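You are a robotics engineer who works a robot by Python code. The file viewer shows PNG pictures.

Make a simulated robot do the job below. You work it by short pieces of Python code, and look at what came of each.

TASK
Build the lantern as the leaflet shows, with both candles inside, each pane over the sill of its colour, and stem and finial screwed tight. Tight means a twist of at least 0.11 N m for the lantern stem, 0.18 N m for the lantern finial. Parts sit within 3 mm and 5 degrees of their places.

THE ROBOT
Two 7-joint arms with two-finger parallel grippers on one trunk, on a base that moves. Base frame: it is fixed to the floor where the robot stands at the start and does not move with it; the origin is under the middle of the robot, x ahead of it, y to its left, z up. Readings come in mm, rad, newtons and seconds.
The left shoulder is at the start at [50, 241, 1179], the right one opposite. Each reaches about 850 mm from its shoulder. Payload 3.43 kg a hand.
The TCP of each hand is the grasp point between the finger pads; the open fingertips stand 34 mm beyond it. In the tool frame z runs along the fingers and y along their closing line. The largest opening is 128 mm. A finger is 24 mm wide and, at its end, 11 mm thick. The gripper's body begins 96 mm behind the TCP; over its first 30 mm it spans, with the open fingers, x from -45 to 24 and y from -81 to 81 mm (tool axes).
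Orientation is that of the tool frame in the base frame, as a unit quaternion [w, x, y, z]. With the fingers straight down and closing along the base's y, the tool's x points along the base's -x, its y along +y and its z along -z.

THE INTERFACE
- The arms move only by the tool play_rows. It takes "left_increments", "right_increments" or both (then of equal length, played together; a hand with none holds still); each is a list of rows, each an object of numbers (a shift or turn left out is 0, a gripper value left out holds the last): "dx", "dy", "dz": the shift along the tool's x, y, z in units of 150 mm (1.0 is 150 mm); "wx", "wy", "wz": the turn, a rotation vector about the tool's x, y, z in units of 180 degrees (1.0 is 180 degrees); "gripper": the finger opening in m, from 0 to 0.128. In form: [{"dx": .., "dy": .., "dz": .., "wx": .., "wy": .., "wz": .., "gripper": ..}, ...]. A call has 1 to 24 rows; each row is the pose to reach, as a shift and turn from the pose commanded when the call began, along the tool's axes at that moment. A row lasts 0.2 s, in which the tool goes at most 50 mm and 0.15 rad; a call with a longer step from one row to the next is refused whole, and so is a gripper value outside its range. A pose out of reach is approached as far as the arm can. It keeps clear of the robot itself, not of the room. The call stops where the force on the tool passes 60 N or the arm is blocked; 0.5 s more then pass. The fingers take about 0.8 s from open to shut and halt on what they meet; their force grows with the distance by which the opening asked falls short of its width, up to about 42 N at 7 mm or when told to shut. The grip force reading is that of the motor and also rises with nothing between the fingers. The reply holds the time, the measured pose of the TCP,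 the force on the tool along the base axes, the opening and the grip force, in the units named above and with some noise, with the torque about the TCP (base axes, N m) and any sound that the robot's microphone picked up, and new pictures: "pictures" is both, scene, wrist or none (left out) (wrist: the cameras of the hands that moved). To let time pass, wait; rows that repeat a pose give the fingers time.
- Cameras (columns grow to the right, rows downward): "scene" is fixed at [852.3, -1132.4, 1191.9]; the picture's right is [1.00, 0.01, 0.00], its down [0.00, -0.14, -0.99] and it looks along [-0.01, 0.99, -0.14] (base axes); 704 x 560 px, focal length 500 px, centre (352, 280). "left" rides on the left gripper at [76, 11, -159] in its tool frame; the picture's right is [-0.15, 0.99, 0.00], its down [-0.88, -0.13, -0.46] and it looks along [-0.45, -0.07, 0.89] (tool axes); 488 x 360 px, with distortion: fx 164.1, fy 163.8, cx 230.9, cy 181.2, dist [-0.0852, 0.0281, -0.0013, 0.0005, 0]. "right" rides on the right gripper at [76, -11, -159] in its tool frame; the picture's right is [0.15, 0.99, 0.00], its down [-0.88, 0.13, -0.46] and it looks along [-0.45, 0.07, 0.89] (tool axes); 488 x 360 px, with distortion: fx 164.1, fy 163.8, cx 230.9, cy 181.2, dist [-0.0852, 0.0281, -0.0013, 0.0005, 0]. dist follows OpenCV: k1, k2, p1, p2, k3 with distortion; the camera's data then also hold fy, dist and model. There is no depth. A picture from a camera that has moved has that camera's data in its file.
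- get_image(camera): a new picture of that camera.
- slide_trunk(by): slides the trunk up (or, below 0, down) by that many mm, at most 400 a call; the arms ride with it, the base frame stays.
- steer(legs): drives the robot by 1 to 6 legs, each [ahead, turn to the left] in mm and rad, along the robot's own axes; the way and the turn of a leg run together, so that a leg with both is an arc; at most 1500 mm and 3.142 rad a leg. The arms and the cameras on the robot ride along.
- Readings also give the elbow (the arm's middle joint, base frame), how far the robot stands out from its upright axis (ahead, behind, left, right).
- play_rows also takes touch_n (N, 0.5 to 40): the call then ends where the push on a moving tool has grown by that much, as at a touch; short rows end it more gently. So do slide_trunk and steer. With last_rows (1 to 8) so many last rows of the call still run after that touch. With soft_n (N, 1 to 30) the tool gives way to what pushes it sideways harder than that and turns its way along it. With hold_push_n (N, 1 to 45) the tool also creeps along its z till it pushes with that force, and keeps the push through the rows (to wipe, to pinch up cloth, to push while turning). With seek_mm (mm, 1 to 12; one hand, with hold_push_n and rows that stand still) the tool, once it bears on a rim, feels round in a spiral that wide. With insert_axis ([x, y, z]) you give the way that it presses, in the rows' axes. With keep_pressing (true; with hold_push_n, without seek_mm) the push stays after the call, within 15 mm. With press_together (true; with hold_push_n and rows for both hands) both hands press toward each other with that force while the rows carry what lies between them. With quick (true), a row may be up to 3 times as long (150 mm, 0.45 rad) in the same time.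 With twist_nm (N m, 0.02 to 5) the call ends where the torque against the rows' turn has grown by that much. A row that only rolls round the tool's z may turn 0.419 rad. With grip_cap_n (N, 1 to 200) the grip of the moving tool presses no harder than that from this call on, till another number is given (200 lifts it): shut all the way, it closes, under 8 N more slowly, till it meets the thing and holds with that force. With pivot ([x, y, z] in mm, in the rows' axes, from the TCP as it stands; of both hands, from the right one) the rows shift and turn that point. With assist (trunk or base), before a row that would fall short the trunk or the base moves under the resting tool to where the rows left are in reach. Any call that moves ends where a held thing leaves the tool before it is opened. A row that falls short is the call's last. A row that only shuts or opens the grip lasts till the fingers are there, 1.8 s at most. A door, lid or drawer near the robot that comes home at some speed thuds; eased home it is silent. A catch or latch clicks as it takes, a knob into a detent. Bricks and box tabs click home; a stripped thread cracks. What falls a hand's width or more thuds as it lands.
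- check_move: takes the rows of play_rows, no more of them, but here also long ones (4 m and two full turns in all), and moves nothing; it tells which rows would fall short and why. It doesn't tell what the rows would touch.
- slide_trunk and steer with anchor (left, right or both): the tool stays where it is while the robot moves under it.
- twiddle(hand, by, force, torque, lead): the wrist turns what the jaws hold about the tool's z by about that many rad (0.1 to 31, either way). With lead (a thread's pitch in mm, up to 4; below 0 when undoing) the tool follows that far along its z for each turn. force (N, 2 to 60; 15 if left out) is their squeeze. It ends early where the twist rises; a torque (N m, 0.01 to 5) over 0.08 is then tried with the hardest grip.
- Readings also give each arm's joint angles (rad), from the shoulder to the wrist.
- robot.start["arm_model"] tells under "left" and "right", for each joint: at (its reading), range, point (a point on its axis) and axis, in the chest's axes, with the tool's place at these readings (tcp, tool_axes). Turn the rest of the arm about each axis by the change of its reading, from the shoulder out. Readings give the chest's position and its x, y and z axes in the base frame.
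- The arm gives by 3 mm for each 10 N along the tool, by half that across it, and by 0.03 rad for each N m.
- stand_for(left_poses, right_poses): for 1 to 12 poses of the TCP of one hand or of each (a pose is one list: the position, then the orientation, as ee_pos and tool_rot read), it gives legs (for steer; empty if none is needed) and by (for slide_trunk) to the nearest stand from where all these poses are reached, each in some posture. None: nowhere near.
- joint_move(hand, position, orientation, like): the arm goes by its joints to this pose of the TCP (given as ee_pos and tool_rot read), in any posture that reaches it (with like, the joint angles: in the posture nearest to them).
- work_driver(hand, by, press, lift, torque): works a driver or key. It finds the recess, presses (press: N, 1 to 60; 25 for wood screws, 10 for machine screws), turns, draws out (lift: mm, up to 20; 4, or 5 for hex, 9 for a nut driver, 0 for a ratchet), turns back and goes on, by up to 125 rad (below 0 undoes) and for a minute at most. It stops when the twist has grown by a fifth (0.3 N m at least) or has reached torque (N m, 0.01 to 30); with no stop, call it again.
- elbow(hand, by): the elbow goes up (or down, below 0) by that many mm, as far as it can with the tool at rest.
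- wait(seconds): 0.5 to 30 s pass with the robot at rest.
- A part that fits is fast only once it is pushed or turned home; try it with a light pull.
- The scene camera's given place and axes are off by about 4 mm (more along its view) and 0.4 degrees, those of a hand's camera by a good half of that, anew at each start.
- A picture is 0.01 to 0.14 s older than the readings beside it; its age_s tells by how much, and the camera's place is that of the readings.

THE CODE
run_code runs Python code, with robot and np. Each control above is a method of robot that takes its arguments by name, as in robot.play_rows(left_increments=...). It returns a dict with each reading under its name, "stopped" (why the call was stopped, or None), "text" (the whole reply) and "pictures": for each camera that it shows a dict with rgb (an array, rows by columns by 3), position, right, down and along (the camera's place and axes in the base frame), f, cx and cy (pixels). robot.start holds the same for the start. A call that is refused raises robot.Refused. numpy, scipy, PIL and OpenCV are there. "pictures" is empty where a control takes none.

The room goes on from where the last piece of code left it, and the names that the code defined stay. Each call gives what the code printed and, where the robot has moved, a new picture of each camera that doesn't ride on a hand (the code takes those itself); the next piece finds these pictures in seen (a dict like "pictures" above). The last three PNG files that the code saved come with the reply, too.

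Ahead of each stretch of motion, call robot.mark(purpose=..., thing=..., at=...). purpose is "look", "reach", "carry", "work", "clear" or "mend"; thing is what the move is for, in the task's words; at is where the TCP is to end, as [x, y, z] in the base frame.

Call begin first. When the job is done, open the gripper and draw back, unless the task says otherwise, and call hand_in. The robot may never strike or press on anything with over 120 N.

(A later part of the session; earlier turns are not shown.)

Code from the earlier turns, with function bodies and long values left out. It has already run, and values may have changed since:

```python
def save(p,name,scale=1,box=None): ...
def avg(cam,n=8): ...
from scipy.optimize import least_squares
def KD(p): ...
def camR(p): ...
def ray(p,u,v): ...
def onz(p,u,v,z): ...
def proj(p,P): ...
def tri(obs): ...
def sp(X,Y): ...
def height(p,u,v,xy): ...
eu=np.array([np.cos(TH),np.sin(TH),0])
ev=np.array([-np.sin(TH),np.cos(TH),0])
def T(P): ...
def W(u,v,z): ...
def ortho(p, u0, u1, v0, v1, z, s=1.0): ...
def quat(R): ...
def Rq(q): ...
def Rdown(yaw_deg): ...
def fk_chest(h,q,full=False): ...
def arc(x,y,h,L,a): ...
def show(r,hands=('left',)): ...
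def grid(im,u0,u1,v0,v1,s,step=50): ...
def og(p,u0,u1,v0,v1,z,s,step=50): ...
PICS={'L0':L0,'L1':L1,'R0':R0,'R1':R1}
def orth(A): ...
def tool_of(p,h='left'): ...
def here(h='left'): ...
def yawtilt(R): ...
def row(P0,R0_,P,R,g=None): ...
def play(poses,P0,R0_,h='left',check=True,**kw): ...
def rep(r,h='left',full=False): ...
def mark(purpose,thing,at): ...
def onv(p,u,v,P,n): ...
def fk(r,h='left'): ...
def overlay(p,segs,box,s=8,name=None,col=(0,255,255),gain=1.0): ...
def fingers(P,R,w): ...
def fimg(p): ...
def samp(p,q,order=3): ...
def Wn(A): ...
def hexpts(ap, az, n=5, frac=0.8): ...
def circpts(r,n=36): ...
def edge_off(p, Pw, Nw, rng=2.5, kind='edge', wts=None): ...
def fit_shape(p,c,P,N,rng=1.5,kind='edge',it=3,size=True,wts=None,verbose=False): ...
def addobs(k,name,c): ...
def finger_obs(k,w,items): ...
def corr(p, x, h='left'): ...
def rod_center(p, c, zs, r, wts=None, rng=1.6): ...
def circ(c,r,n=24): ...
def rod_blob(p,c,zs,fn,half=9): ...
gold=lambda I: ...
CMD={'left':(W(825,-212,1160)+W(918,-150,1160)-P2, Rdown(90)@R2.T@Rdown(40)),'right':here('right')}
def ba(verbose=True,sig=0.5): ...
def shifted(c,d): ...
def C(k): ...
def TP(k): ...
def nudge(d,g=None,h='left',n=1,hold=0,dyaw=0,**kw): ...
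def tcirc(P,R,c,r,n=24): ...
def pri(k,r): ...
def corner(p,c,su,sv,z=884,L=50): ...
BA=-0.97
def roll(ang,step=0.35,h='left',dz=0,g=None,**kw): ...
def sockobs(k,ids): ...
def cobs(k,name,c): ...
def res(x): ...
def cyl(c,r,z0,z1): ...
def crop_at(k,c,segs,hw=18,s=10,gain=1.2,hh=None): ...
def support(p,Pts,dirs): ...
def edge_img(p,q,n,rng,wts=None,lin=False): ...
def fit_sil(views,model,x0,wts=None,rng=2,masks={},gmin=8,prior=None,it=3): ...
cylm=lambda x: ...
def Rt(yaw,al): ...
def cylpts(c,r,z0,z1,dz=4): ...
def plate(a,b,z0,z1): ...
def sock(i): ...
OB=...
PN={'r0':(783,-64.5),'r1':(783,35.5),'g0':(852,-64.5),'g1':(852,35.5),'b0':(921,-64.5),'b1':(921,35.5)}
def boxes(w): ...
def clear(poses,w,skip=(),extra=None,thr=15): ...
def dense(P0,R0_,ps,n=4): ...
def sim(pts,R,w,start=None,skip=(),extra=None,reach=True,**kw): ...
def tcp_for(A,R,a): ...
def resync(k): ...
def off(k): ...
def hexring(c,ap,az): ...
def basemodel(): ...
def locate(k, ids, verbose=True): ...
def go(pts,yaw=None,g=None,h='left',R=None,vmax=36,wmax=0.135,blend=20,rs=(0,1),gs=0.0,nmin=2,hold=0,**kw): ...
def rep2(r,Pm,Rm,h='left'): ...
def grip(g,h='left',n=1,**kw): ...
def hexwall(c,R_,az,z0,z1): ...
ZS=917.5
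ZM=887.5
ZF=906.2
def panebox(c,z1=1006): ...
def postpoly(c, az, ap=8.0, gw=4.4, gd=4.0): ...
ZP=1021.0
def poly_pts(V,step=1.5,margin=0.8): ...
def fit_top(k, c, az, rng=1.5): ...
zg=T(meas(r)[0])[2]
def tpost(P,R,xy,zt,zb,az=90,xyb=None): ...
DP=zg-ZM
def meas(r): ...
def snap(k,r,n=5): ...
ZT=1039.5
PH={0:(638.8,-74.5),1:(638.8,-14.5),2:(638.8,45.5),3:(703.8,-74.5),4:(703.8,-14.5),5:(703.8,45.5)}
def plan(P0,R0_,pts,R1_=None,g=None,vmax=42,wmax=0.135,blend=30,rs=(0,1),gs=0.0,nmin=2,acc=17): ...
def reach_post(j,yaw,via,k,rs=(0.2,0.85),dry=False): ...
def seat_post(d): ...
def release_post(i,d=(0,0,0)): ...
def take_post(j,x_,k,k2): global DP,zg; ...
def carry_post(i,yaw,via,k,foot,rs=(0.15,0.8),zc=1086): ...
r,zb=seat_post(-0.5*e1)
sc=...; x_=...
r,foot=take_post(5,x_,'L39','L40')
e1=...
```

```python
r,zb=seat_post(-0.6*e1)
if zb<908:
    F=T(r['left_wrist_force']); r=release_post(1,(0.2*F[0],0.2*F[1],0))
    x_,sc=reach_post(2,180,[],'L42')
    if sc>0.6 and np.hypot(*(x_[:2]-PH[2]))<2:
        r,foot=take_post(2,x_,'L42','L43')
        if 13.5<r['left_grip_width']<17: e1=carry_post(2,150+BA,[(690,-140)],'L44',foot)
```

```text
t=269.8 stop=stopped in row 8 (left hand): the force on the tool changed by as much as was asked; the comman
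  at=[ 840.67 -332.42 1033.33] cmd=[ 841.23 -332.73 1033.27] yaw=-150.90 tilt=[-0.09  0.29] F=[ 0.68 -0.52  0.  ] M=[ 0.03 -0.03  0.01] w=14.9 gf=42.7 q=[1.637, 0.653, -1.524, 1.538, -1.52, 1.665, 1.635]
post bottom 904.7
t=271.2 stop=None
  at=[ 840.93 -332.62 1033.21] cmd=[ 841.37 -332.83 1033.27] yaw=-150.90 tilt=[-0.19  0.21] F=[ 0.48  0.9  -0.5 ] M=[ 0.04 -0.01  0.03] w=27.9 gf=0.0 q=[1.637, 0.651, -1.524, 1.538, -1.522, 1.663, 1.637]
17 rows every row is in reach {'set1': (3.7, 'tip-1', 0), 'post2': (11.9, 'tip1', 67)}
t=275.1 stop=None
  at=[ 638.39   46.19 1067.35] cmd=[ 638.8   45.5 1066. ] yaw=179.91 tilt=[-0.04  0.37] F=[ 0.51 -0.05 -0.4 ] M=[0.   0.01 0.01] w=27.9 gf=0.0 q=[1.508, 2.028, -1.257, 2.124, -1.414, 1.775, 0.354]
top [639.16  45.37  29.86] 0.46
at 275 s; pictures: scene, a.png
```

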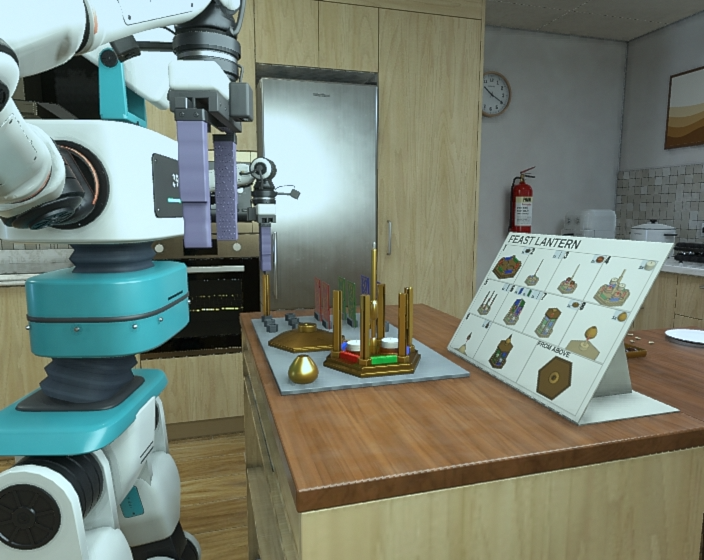

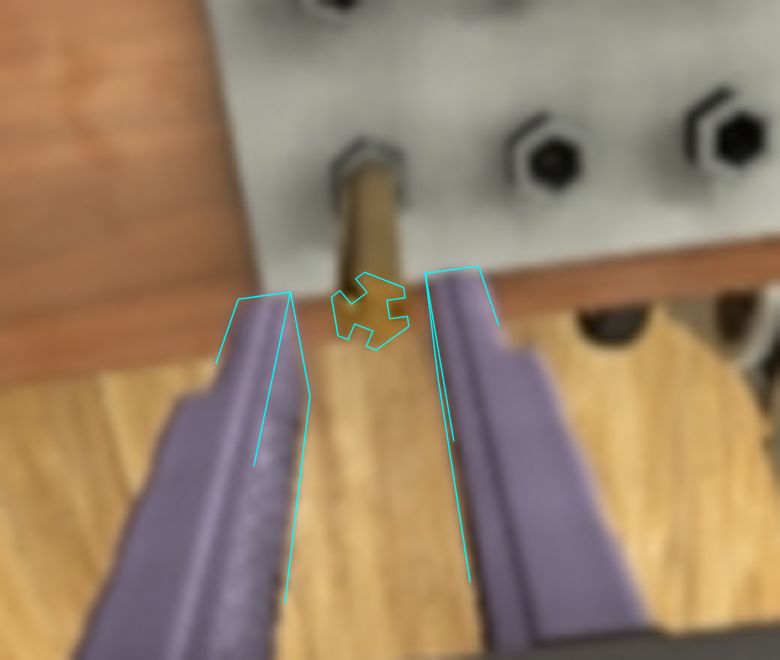

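```python
r,foot=take_post(2,x_,'L42','L43')
if 13.5<r['left_grip_width']<17: e1=carry_post(2,150+BA,[(690,-140)],'L44',foot)
save(PICS['L44'],'a.png',3)
```

```text
t=276.3 stop=None
  at=[ 638.58   45.08 1016.61] cmd=[ 639.4    44.96 1015.19] yaw=179.83 tilt=[0.09 0.31] F=[ 0.33 -0.31 -0.1 ] M=[-0.01 -0.02 -0.02] w=27.9 gf=0.1 q=[1.456, 2.054, -1.403, 2.157, -1.494, 1.595, 0.346]
t=277.1 stop=None
  at=[ 638.44   45.27 1016.65] cmd=[ 639.4    44.96 1015.19] yaw=179.83 tilt=[0.11 0.27] F=[-0.01  0.32  0.1 ] M=[-0.03 -0.03 -0.01] w=15.1 gf=41.9 q=[1.456, 2.056, -1.403, 2.157, -1.494, 1.595, 0.346]
foot in tool [ -1.69   3.01 129.13] [  0.46   0.51 129.15] 37.67671132511159 0.35
17 rows every row is in reach {'sills': (7.5, 'post', 67)}
t=280.9 stop=None
  at=[ 765.1  -330.71 1053.66] cmd=[ 765.33 -330.29 1052.65] yaw=148.90 tilt=[-0.26  0.19] F=[ 0.65  0.43 -0.8 ] M=[-0.02 -0.03  0.02] w=15.1 gf=41.6 q=[1.628, 0.74, -1.424, 1.85, -1.475, 1.738, 0.82]
foot seen [-0.81  0.01]
at 281 s; pictures: scene, b.png, a.png
```

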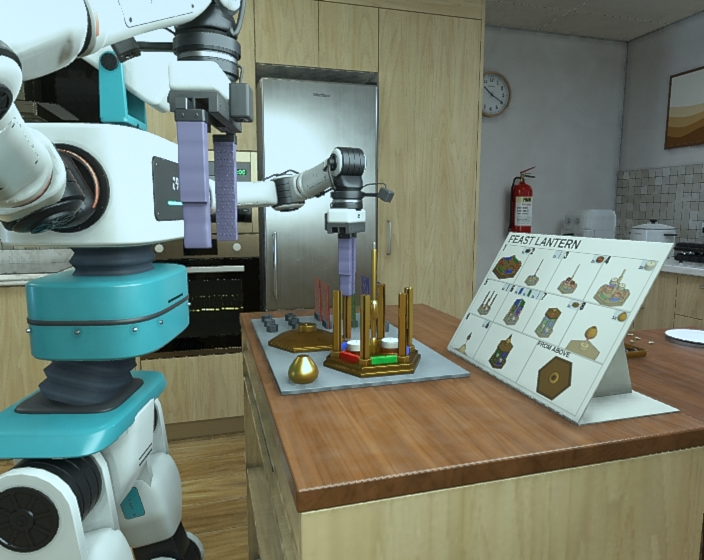

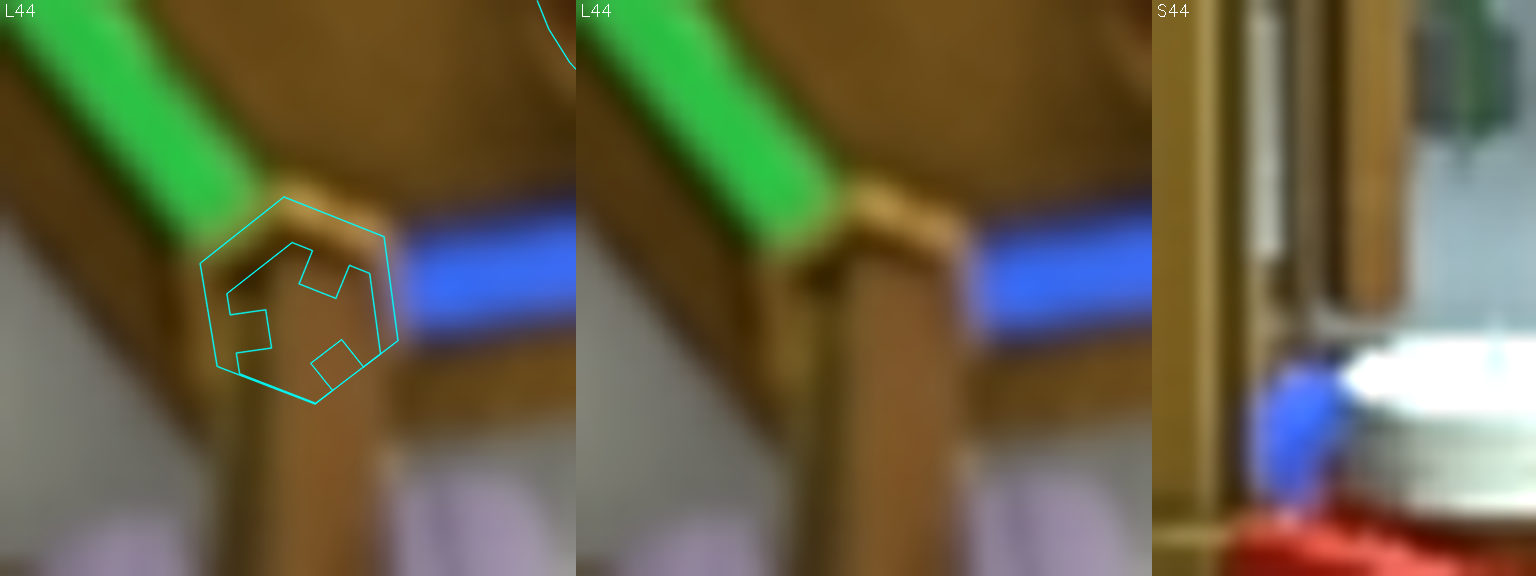

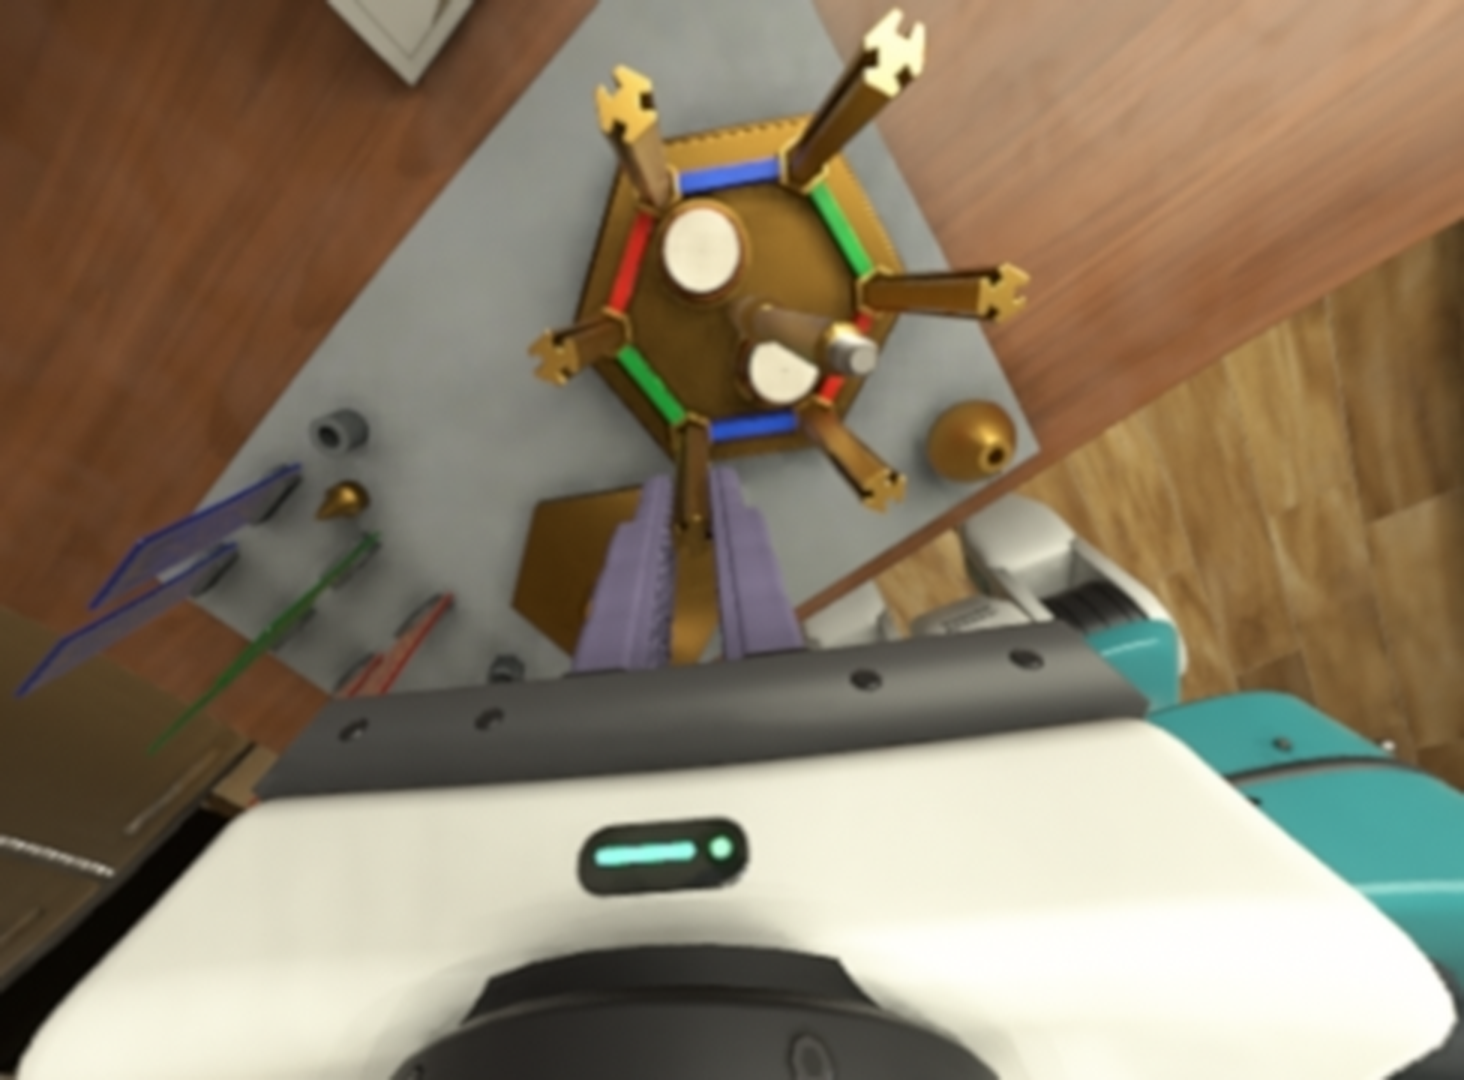

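```python
r,zb=seat_post(-0.5*e1)
k='L45'; snap(k,r)
for k in ('L44','L45'):
    for i in (0,1,3,4,5):
        x_,sc=fit_top(k,(*sock(i),ZT),BA+60*i); print(k,i,x_[:2]-sock(i),round(x_[2]-BA-60*i,1),sc)
def panem(x):
    u,v,w,h,t=x; return Wn([(u+a*t/2,v+b*w/2,z) for a in (-1,1) for b in (-1,1) for z in (ZM,ZM+h)])
def pane_edges(x,which):
    u,v,w,h=x[:4]; out=[]
    for wh in which:
        if wh=='T': out.append((np.array([(u,v+s_*w/2,ZM+h) for s_ in np.linspace(-.8,.8,8)]),np.array([0,0,1.])))
        else:
            b=1 if wh=='L' else -1; out.append((np.array([(u,v+b*w/2,ZM+h*s_) for s_ in np.linspace(.25,.92,8)]),np.array([0,b,0.])))
    return out
def pane_wire(u,v,w=65.5,h=120,t=3):
    return [Wn([(u+a*t/2,v-w/2,ZM),(u+a*t/2,v-w/2,ZM+h),(u+a*t/2,v+w/2,ZM+h),(u+a*t/2,v+w/2,ZM)]) for a in (-1,1)]
overlay(C('L24'),sum([pane_wire(*PN[q]) for q in PN],[]),(65,70,210,225),7,'a.png')
overlay(C('L18'),sum([pane_wire(*PN[q]) for q in ('r0','r1')],[]),(105,105,335,200),6,'b.png')
```

```text
t=283.2 stop=stopped in row 8 (left hand): the force on the tool changed by as much as was asked; the comman
  at=[ 765.91 -329.74 1035.36] cmd=[ 765.74 -330.3  1035.42] yaw=148.95 tilt=[-0.19  0.13] F=[ 0.97 -0.61  0.7 ] M=[-0.04 -0.03 -0.02] w=15.1 gf=42.1 q=[1.593, 0.749, -1.44, 1.861, -1.51, 1.707, 0.817]
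post bottom 906.2
L44 0 [-1.6   0.69] -0.6 0.94
L44 1 [-0.72 -0.11] 2.6 0.84
L44 3 [0.34 0.83] 0.5 0.8
L44 4 [-0.4   0.94] 1.3 0.86
L44 5 [-0.9   0.85] 0.6 0.88
L45 0 [-1.32  1.  ] -0.3 0.94
L45 1 [-0.41  0.22] 0.3 0.84
L45 3 [0.75 1.06] -0.3 0.8
L45 4 [0.03 1.11] 1.3 0.83
L45 5 [-0.31  1.3 ] 2.4 0.66
at 283 s; pictures: scene, a.png, b.png
```

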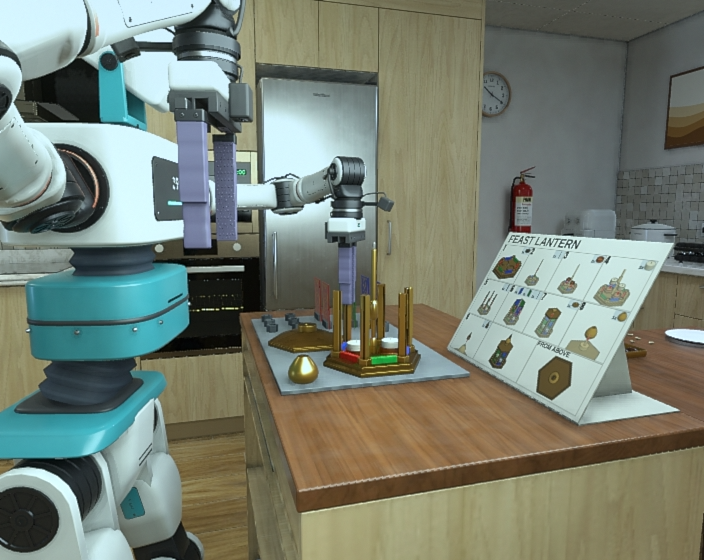

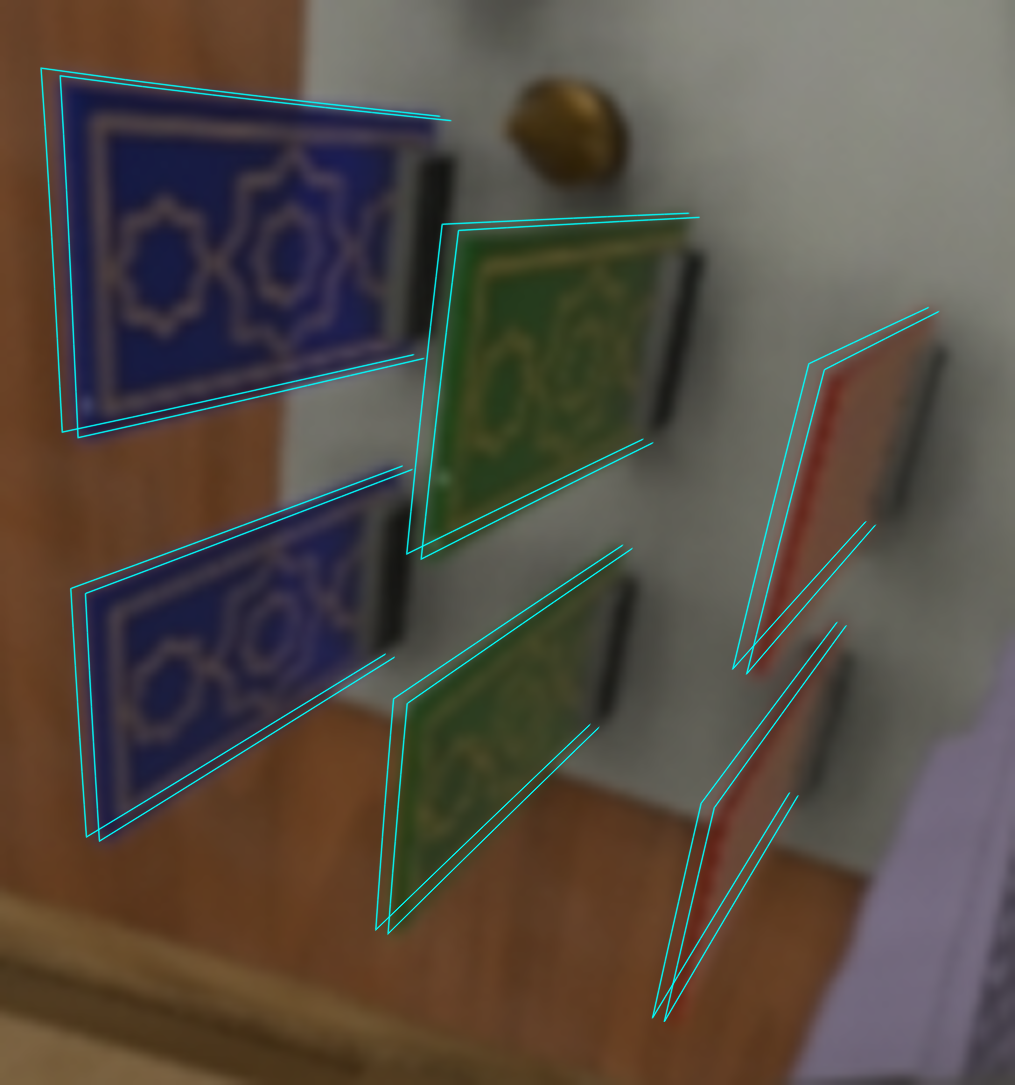

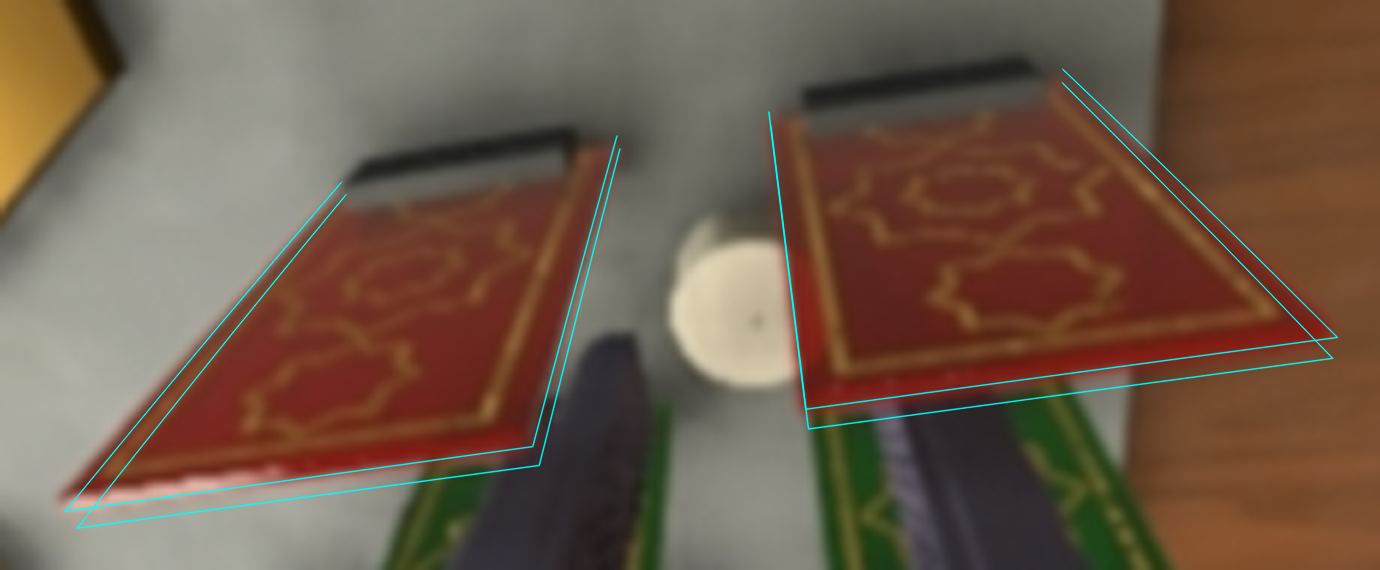

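```python
def pane_sil(p,Cn,ea,en,w,h,t,edge,ss):
    # Cn: centre of the bottom edge (base frame); ea along, en normal; gives image points and outward normals of one outline edge
    up=np.cross(ea,en); up*=np.sign(up[2])
    def pts(a,ss):
        if edge in 'TB': return Cn+a*t/2*en+ss[:,None]*w/2*ea+(h if edge=='T' else 0)*up
        return Cn+a*t/2*en+(1 if edge=='L' else -1)*w/2*ea+ss[:,None]*h*up
    qs=[proj(p,pts(a,ss)) for a in (-1,1)]; tg=proj(p,pts(0,ss+0.01))-proj(p,pts(0,ss)); n=np.c_[-tg[:,1],tg[:,0]]; n/=np.linalg.norm(n,axis=1,keepdims=True)
    mid=proj(p,Cn+h/2*up)[0]; sg=np.sign((((qs[0]+qs[1])/2-mid)*n).sum(1).mean()); n*=sg
    pick=((qs[0]-qs[1])*n).sum(1)>0; return np.where(pick[:,None],qs[0],qs[1]),n
USE=[('L18','r0','TLR'),('L18','r1','TLR'),('L24','b0','TLR'),('L24','b1','TLR'),('L24','g0','TLR'),('L24','g1','TLR'),('L24','r0','TLR'),('L24','r1','TR'),
     ('L1','r0','TR'),('L1','r1','TL'),('L1','g0','TR'),('L1','g1','TL'),('L1','b1','TL'),('L4','r0','TLR'),('L2','b0','TLR'),('L30','r0','TLR'),('L30','g0','TLR'),('L30','b0','TLR'),('L36','r0','TLR'),('L36','r1','TLR'),('L36','g0','TLR'),('L36','g1','TLR'),('L36','b0','TLR'),('L36','b1','TLR')]
keys=list(PN); x=np.r_[np.ravel([np.array(PN[q])+[-1,0] for q in keys]),65,118,2.5]; SS={'T':np.linspace(-.8,.8,7),'L':np.linspace(.3,.9,7),'R':np.linspace(.3,.9,7)}
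cams={k:C(k) for k in {u[0] for u in USE}}; vk=sorted(cams)
def sil(x,k,q,e,dv=None):
    i=keys.index(q); p=cams[k] if dv is None else shifted(cams[k],dv[vk.index(k)])
    return pane_sil(p,W(x[2*i],x[2*i+1],ZM),ev,eu,x[12],x[13],x[14],e,SS[e])
dv=np.zeros((len(vk),3))
for it in range(3):
    M=[]
    for k,q,es in USE:
        for e in es:
            a,n=sil(x,k,q,e,dv); b,g=edge_img(cams[k],a,n,2.0 if it==0 else 1.2); ok=(g>8)&(a[:,0]>3)&(a[:,0]<484)&(a[:,1]>3)&(a[:,1]<215); M.append((k,q,e,b,n,ok))
    def res(y):
        d=y[15:].reshape(-1,3); return np.r_[d.ravel()/0.4,(y[14]-2.8)/0.5,np.concatenate([(((sil(y,k,q,e,d)[0]-b)*n).sum(1))[ok]/0.4 for k,q,e,b,n,ok in M])]
    s=least_squares(res,np.r_[x,dv.ravel()],loss='soft_l1',max_nfev=12); x=s.x[:15]; dv=s.x[15:].reshape(-1,3)
print(dict(zip(keys,x[:12].reshape(-1,2))),x[12:],np.sqrt(np.mean(s.fun**2))); print(dv)
```

```text
{'r0': array([780.74, -64.45]), 'r1': array([781.1 ,  35.12]), 'g0': array([851.32, -64.04]), 'g1': array([851.04,  36.09]), 'b0': array([921.68, -63.93]), 'b1': array([921.39,  36.5 ])} [ 64.86 116.88   1.63] 0.9799312641032771
[[ 0.39 -0.1   0.02]
 [-0.8   0.19 -2.16]
 [ 0.18  0.27  0.21]
 [-0.02 -0.23  0.15]
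 [-0.04 -0.26 -0.27]
 [ 0.69  0.16  0.18]
 [-0.95 -0.03  0.11]]
at 283 s; pictures: none, as the robot has not moved
```

```python
PN={'r0':(781,-64.3),'r1':(781,35.7),'g0':(851.2,-64.2),'g1':(851.2,35.8),'b0':(921.4,-64),'b1':(921.4,36)}
ZT=1038.3; ZN=1004.8; PW=65.0
for q,c_ in PN.items(): OB[q]=np.vstack([plate((c_[0]+d,c_[1]-33),(c_[0]+d,c_[1]+33),ZM,ZN) for d in (-1.3,1.3)])
F=T(r['left_wrist_force']); r=release_post(2,(0.2*F[0],0.2*F[1],0))
def pane_tool_wire(P,R,x0,zt,zb,t=2.4,x1=None):
    x1=x0 if x1 is None else x1
    return [P+np.array([(x0-PW/2,a*t/2,zt),(x0+PW/2,a*t/2,zt),(x1+PW/2,a*t/2,zb),(x1-PW/2,a*t/2,zb)])@R.T for a in (-1,1)]
def reach_pane(q,via,k,rs=(0.2,0.85),z0=1100,w=28):
    c=T(CMD['left'][0]); path=[np.r_[c[:2],z0]]+via+[(*PN[q],1092),(*PN[q],1052)]
    kw=dict(rs=rs,blend=[20]+[50]*len(via)+[22],vmax=42)
    sim(path,Rdown(90),w,**kw)
    mark('reach','pane',(*PN[q],ZN+10))
    r=go(path,yaw=90,g=18,gs=0.4,**kw)
    snap(k,r); P,R=TP(k)
    a=overlay(C(k),fingers(P,R,18)+pane_wire(*PN[q],PW,ZN-ZM,2.4),(205,105,265,205),10,gain=1.3); b=overlay(C(k),[],(205,105,265,205),10,gain=1.3); save(np.hstack([a,b]),'a.png')
    return r
r=reach_pane('r0',[],'L46')
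PICS['S46']=avg('scene',4); overlay(C('S46'),[],(315,230,435,385),7,'b.png')
```

```text
t=284.3 stop=None
  at=[ 765.93 -329.68 1035.39] cmd=[ 765.93 -330.42 1035.42] yaw=148.96 tilt=[-0.21  0.14] F=[ 0.64 -0.3   0.1 ] M=[ 0.02  0.03 -0.02] w=28.2 gf=0.0 q=[1.593, 0.749, -1.44, 1.861, -1.51, 1.707, 0.817]
15 rows every row is in reach {'set2': (4.5, 'tip1', 8)}
t=287.7 stop=None
  at=[ 780.02  -63.55 1051.96] cmd=[ 781.   -64.3 1052. ] yaw=89.97 tilt=[-0.35  0.22] F=[ 0.17 -0.47  0.  ] M=[ 0.   -0.02  0.  ] w=17.7 gf=0.1 q=[1.564, 1.426, -1.356, 1.852, -1.513, 1.777, -0.901]
at 288 s; pictures: scene, a.png, b.png
```

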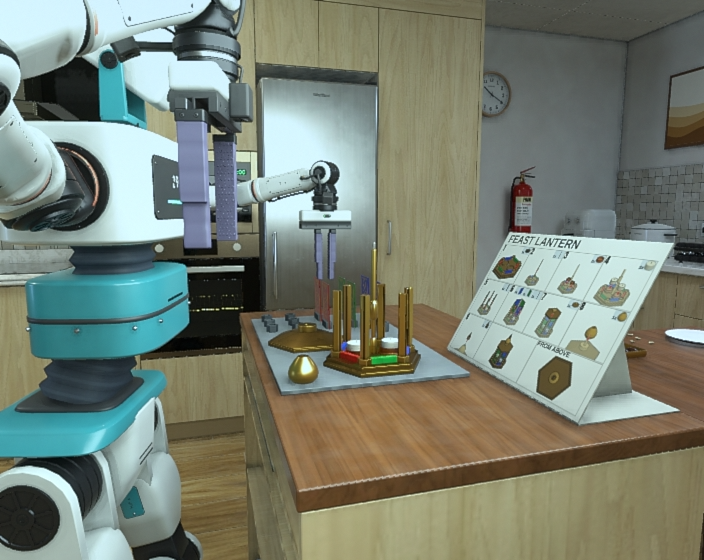

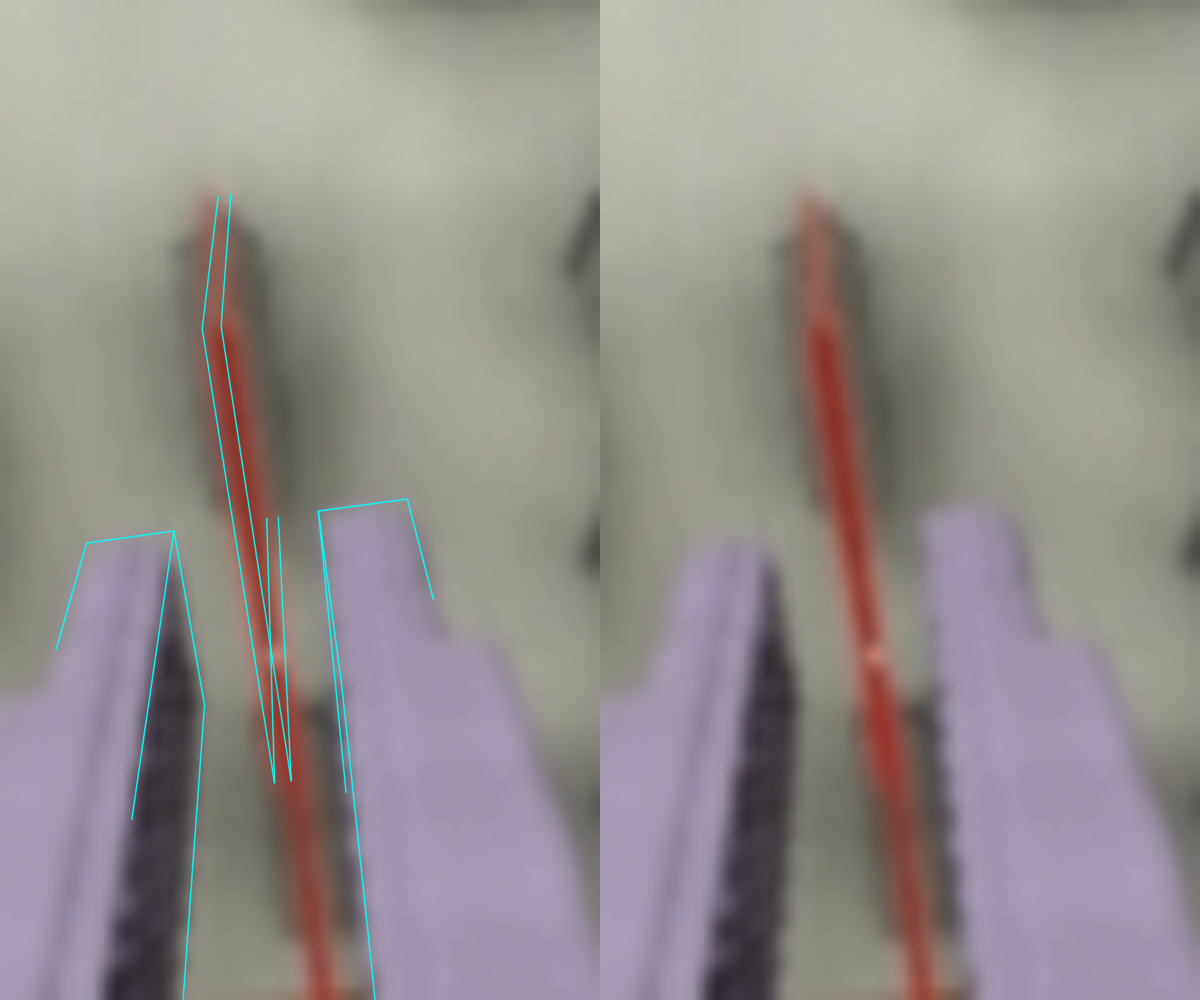

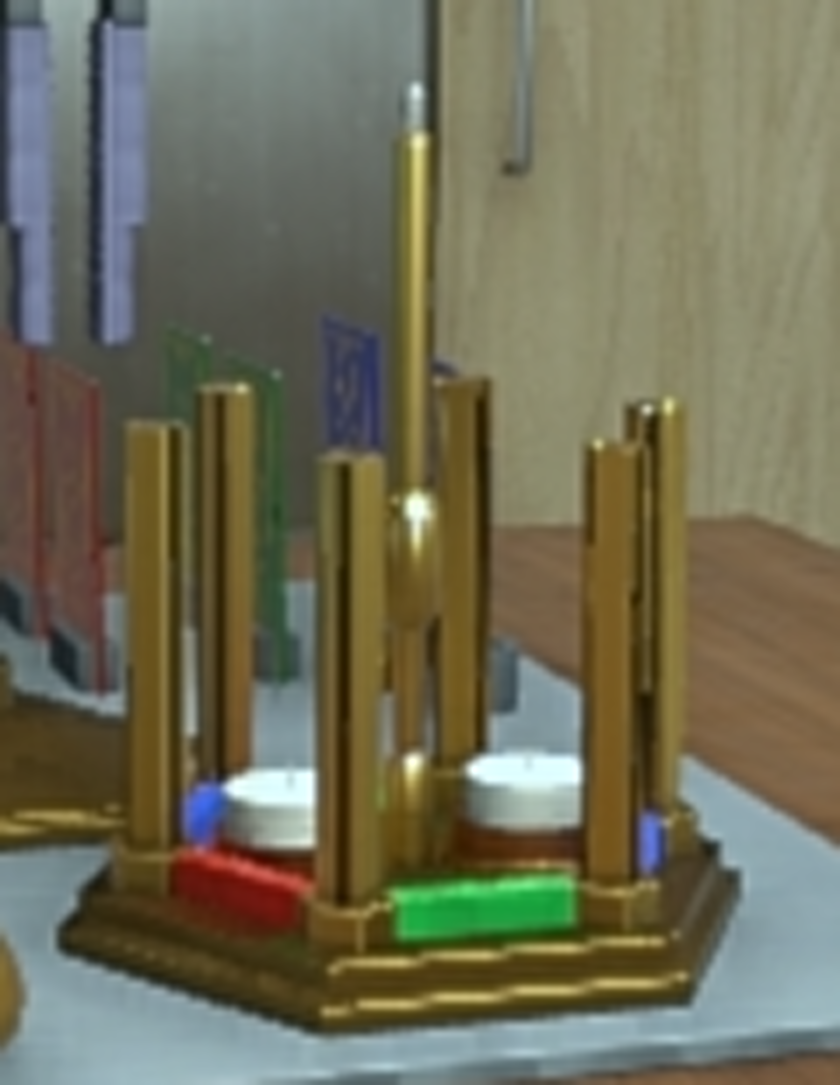

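```python
def take_pane(q,k,du=1.5,dv=0):
    global zg,DP
    o=off(k)*[0.6,0.6,0.6]; t_=np.array([PN[q][0]+du,PN[q][1]+dv])
    r=go([np.r_[t_,ZN+40]+o,np.r_[t_,ZN+10]+o],vmax=16,blend=5)
    r=grip(0,grip_cap_n=28); zg=T(meas(r)[0])[2]; DP=zg-ZM; del OB[q]; return r
r=take_pane('r0','L46')
k='L47'; snap(k,r); P,R=TP(k)
def panemid(i): return (sock(i)+sock(i+1))/2
mark('carry','red pane',(*panemid(0),ZS+DP))
c=T(CMD['left'][0])
r=go([c+[0,0,120],c+[15,-60,168]],yaw=97,rs=(0.5,1),blend=40,vmax=34)
k='L48'; snap(k,r); P2,R2=TP(k)
a=overlay(C('L47'),pane_tool_wire(P,R,0,zg-ZN,DP),(205,110,260,200),11,gain=1.3); b=overlay(C(k),pane_tool_wire(P2,R2,0,zg-ZN,DP),(205,110,260,200),11,gain=1.3); c_=overlay(C(k),[],(205,110,260,200),11,gain=1.3)
save(np.hstack([a,b,c_])[:,:],'a.png')
PICS['S48']=avg('scene',4); overlay(C('S48'),pane_tool_wire(P2,R2,0,zg-ZN,DP),(305,215,365,295),12,'b.png')
```

```text
t=289.0 stop=None
  at=[ 783.36  -64.21 1015.21] cmd=[ 783.09  -64.75 1014.82] yaw=90.03 tilt=[-0.32  0.28] F=[-0.43  0.65  0.5 ] M=[-0.02 -0.03 -0.01] w=17.7 gf=0.1 q=[1.489, 1.433, -1.393, 1.857, -1.555, 1.672, -0.906]
t=289.9 stop=None
  at=[ 783.48  -64.5  1015.1 ] cmd=[ 783.09  -64.75 1014.82] yaw=90.03 tilt=[-0.24  0.28] F=[-0.51  0.05  0.  ] M=[-0.01 -0.04  0.  ] w=2.2 gf=26.2 q=[1.489, 1.433, -1.393, 1.859, -1.555, 1.67, -0.904]
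t=292.0 stop=None
  at=[ 796.77 -123.55 1182.55] cmd=[ 798.09 -124.75 1182.82] yaw=96.76 tilt=[-0.28  0.23] F=[-0.46  0.56 -0.5 ] M=[ 0.01 -0.06 -0.03] w=2.2 gf=26.9 q=[2.026, 1.141, -1.524, 1.648, -1.328, 2.016, -0.644]
at 292 s; pictures: scene, a.png, b.png
```

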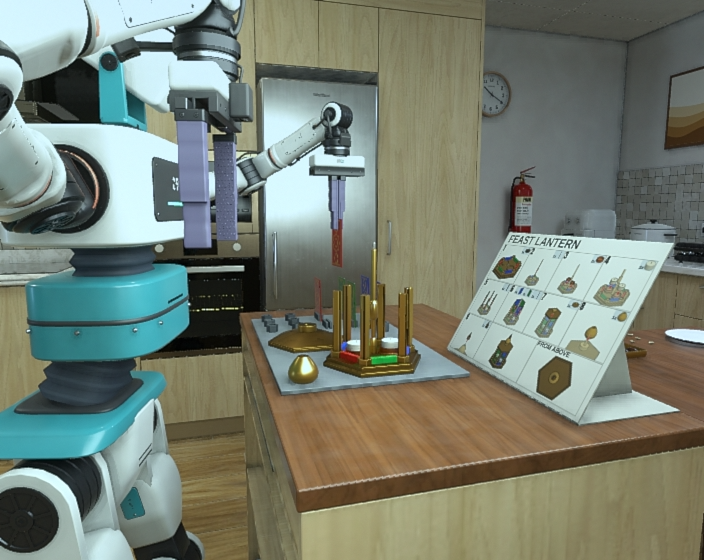

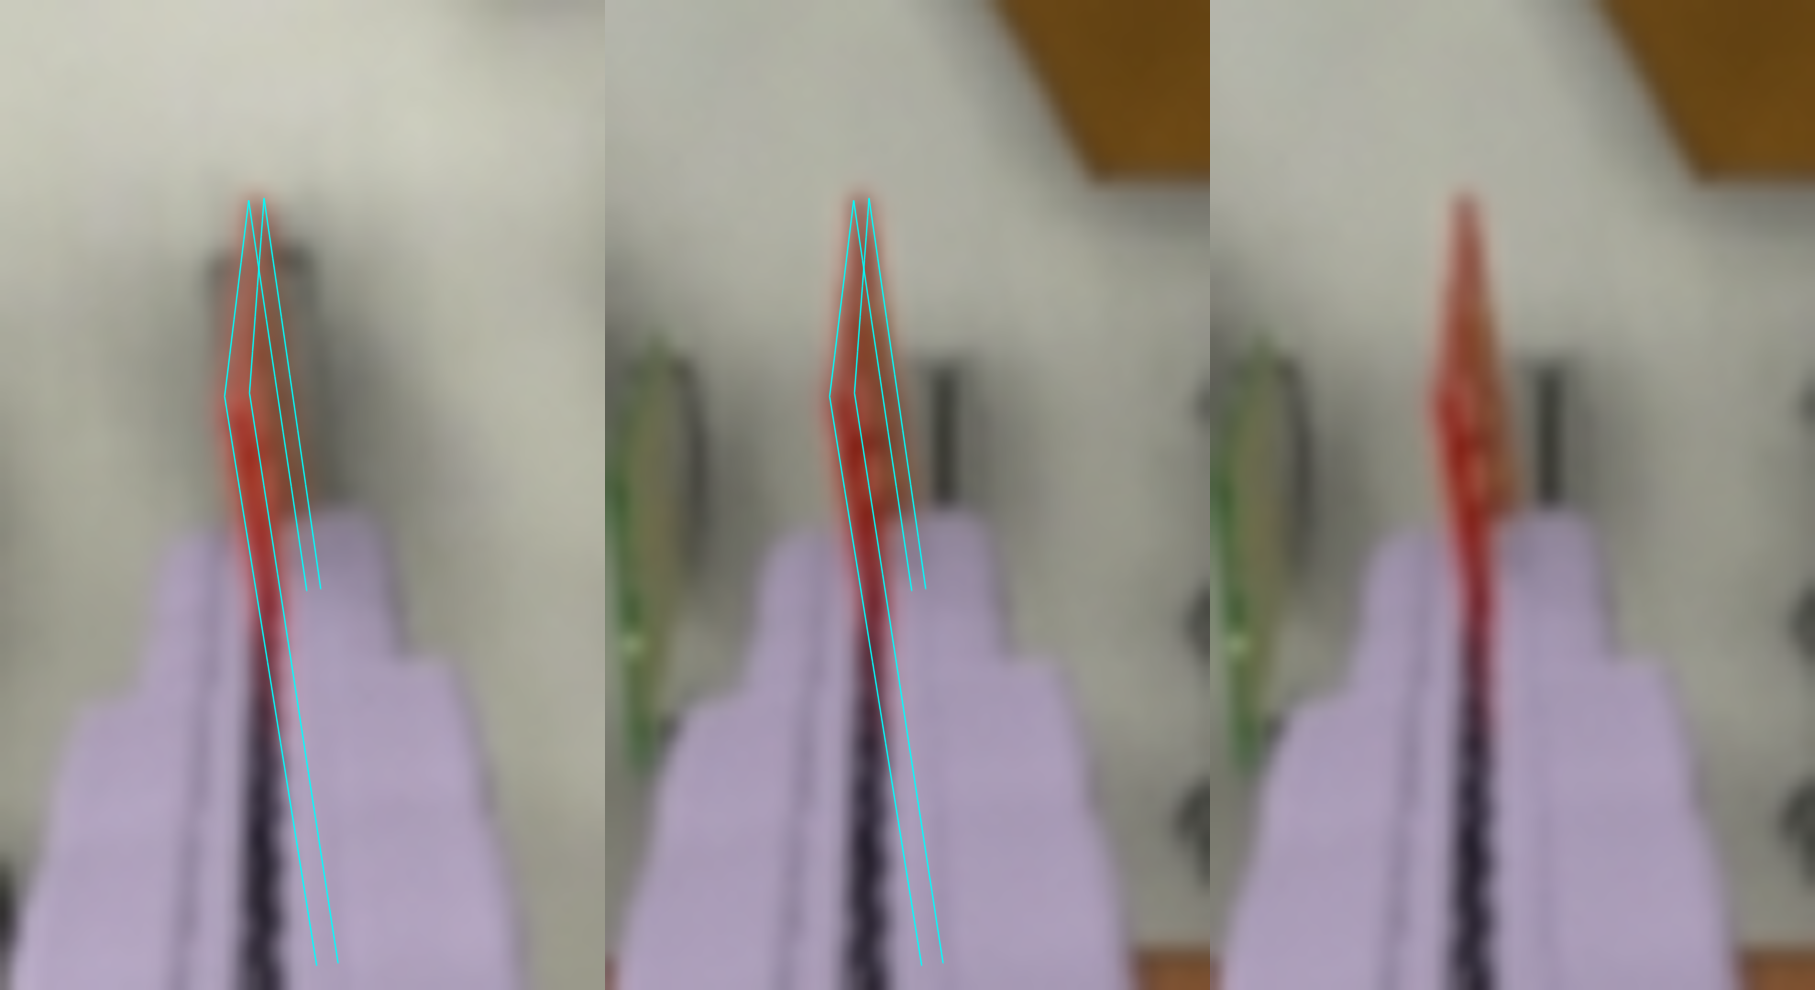

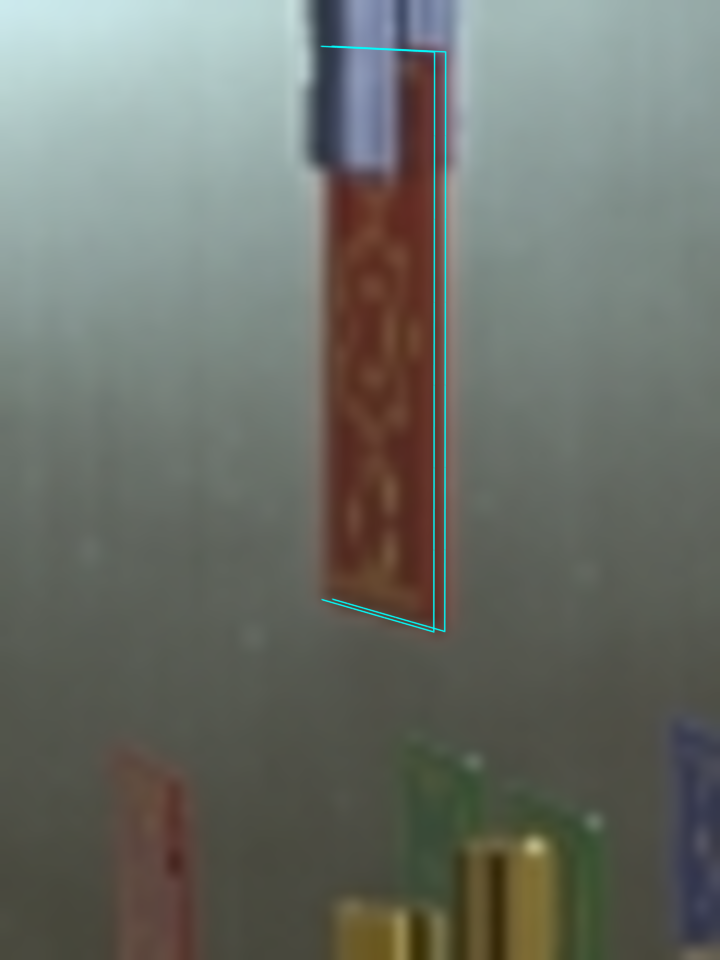

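```python
def pane_tip(k,col):
    # near bottom corner of the held pane, in the tool frame
    p=C(k); P,R=TP(k)
    def f(I):
        I=I/(I.sum(-1,keepdims=True)+20); return {'r':I[...,0]-I[...,1],'g':I[...,1]-(I[...,0]+I[...,2])/2,'b':I[...,2]-(I[...,0]+I[...,1])/2}[col]
    xs=np.arange(18,44,0.1); ys=np.arange(-7,7.01,0.1); Xg,Yg=np.meshgrid(xs,ys,indexing='ij')
    I=f(samp(p,proj(p,P+np.c_[Xg.ravel(),Yg.ravel(),np.full(Xg.size,DP)]@R.T))).reshape(Xg.shape)
    bg=np.median(I[xs>39]); I=I-bg; m=(xs>27)&(xs<31); pr=np.clip(I[m].mean(0),0,None); pr=np.clip(pr-0.3*pr.max(),0,None); y=(pr*ys).sum()/pr.sum()
    al=I[:,abs(ys-y)<1].mean(1); ref=al[(xs>28)&(xs<30)].mean(); j=np.where((xs>29)&(al<0.42*ref))[0][0]
    return xs[j],y,ref
print(pane_tip('L47','r'),pane_tip('L48','r'))
PTOP={i:sock(i).copy() for i in range(6)}
def tops(k,ids):
    D={}
    for i in ids:
        x_,sc=fit_top(k,(*PTOP[i],ZT),BA+60*i); D[i]=x_[:2]-PTOP[i]; print('  post',i,D[i],round(x_[2]-BA-60*i,1),sc)
    return D
def pyaw(i): return (BA+30+60*i-90-30)%180+30
def postwire(): return [Wn(postpoly((*PTOP[i],ZT),BA+60*i)) for i in range(6)]
def pane_view(k,i,x0):
    P,R=TP(k); near=min((i,(i+1)%6),key=lambda j:-(R.T@(W(*sock(j),ZT)-P))[0])
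    a=crop_at(k,(*sock(near),ZT),postwire()+pane_tool_wire(P,R,x0,zg-ZN,DP),hw=14,s=20,gain=1.2); b=crop_at(k,(*sock(near),ZT),[],hw=14,s=20,gain=1.2)
    c_=overlay(C(k),[],(165,90,305,230),4,gain=1.2); save(np.hstack([a,b,c_]),'a.png'); return near
i=0; m=panemid(i); x0=0.3; t_=m-T(Rdown(pyaw(i))@[x0,0,0])[:2]
path=[(*t_,ZT+20+DP),(*t_,ZT+4+DP)]
sim(path,Rdown(pyaw(i)),2.4,extra={'pane':([-33,-1.5,10],[33,1.5,DP])},rs=(0,0.8),blend=12)
r=go(path,yaw=pyaw(i),rs=(0,0.8),blend=12)
k='L49'; snap(k,r); near=pane_view(k,i,x0); print(near); tops(k,range(6)); P,R=TP(k); print('pane foot',T(P+R@[x0,0,DP])[:2]-m)
```

```text
(np.float64(32.70000000000021), np.float64(-0.5309846822761198), np.float64(0.10020655740885091)) (np.float64(32.90000000000021), np.float64(-0.6577076191665098), np.float64(0.11358341273591495))
10 rows every row is in reach {'set0': (2.8, 'pane', 39), 'set1': (2.8, 'pane', 39)}
t=294.5 stop=None
  at=[ 858.92 -364.23 1167.86] cmd=[ 858.69 -364.28 1169.9 ] yaw=118.95 tilt=[-0.12  0.19] F=[ 0.05  0.51 -0.9 ] M=[-0.03  0.03  0.  ] w=2.2 gf=26.4 q=[2.011, 0.445, -1.716, 1.204, -1.216, 1.761, -0.061]
0
  post 0 [0.45 0.04] -3.9 0.7
  post 1 [-0.08  5.3 ] -32.5 0.35
  post 2 [ 0.81 -0.43] -0.0 0.68
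  post 3 [0.66 0.33] 0.0 0.7
  post 4 [1.09 0.19] 5.6 0.77
  post 5 [ 0.09 -0.07] -1.6 0.57
pane foot [-0.04  0.48]
at 294 s; pictures: scene, a.png
```

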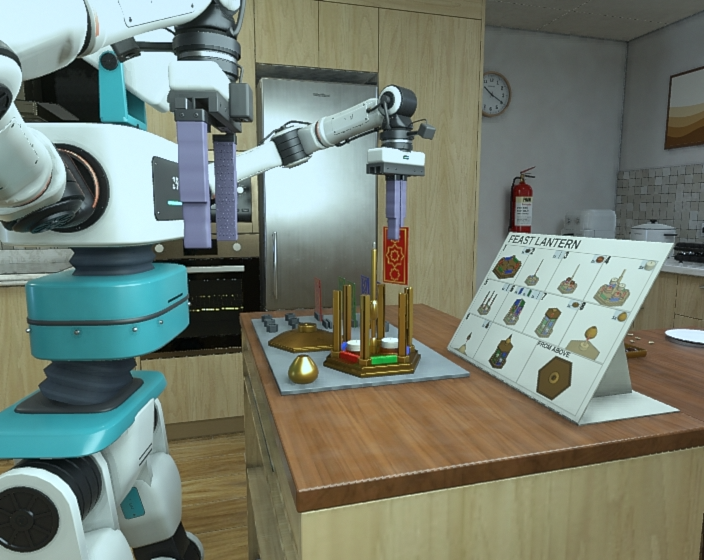

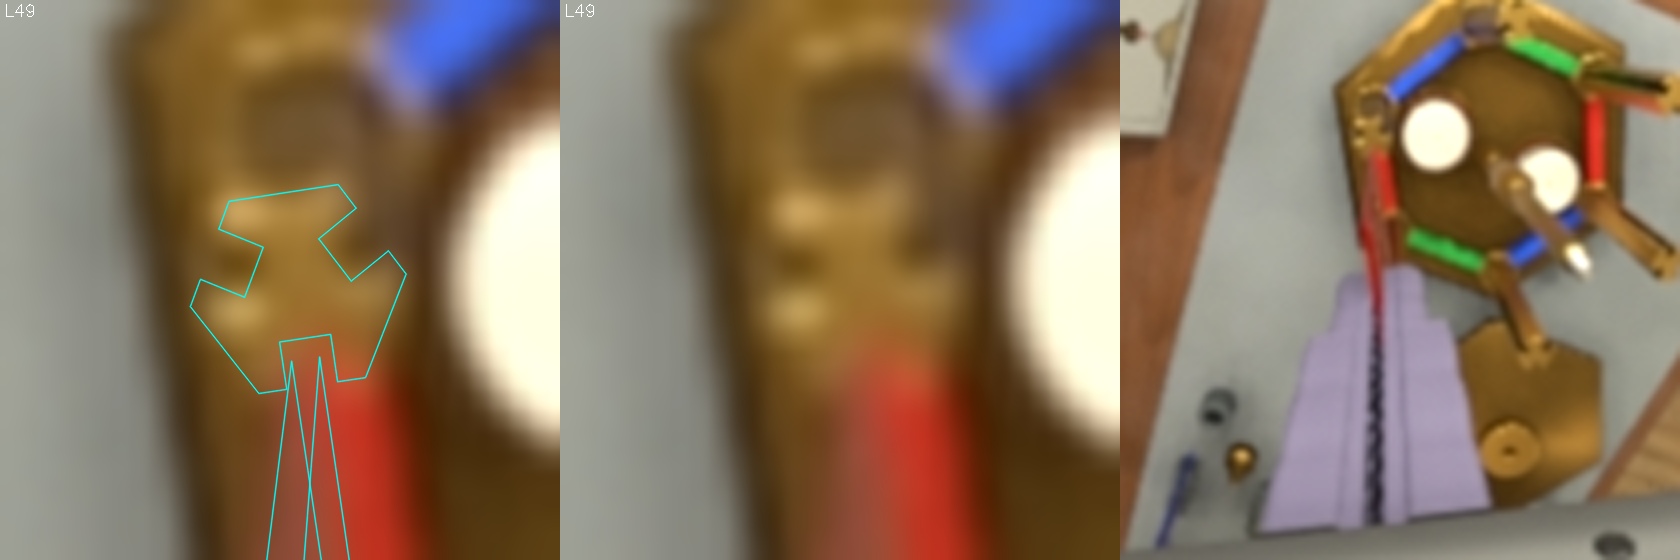

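```python
PICS['S49']=avg('scene',8)
# refit the scene camera on the posts' outlines
p=C('S49'); 
def post_cols(p,i,zs):
    out=[]
    for z in zs:
        V=hexring((*sock(i),z),8,BA); q=proj(p,V); a=q[q[:,0].argmin()]; b=q[q[:,0].argmax()]
        e,g=edge_img(p,np.array([a,b]),np.array([[-1.,0],[1.,0]]),1.5); out.append((e[0,0]-a[0],e[1,0]-b[0],*g))
    return np.array(out)
for i,zs in ((3,[1000,1010,1020,1030]),(4,[1020,1025,1030]),(2,[1025,1030,1033]),(0,[1015,1020,1025,1030]),(1,[1025,1030,1033])): print(i,post_cols(p,i,zs).mean(0))
P,R=TP('L49')
a=overlay(p,postwire()+pane_tool_wire(P,R,x0,zg-ZN,DP),(370,272,420,300),24); b=overlay(p,[],(370,272,420,300),24); save(np.vstack([a,b]),'a.png')
```

```text
3 [ 0.61 -0.86 35.46 91.83]
4 [ 0.72  0.43 27.04 41.5 ]
2 [ 1.   -0.22 53.53 44.37]
0 [ 0.64 -0.29 48.59 38.86]
1 [-1.5  -0.48  0.   96.21]
at 294 s; pictures: a.png
```

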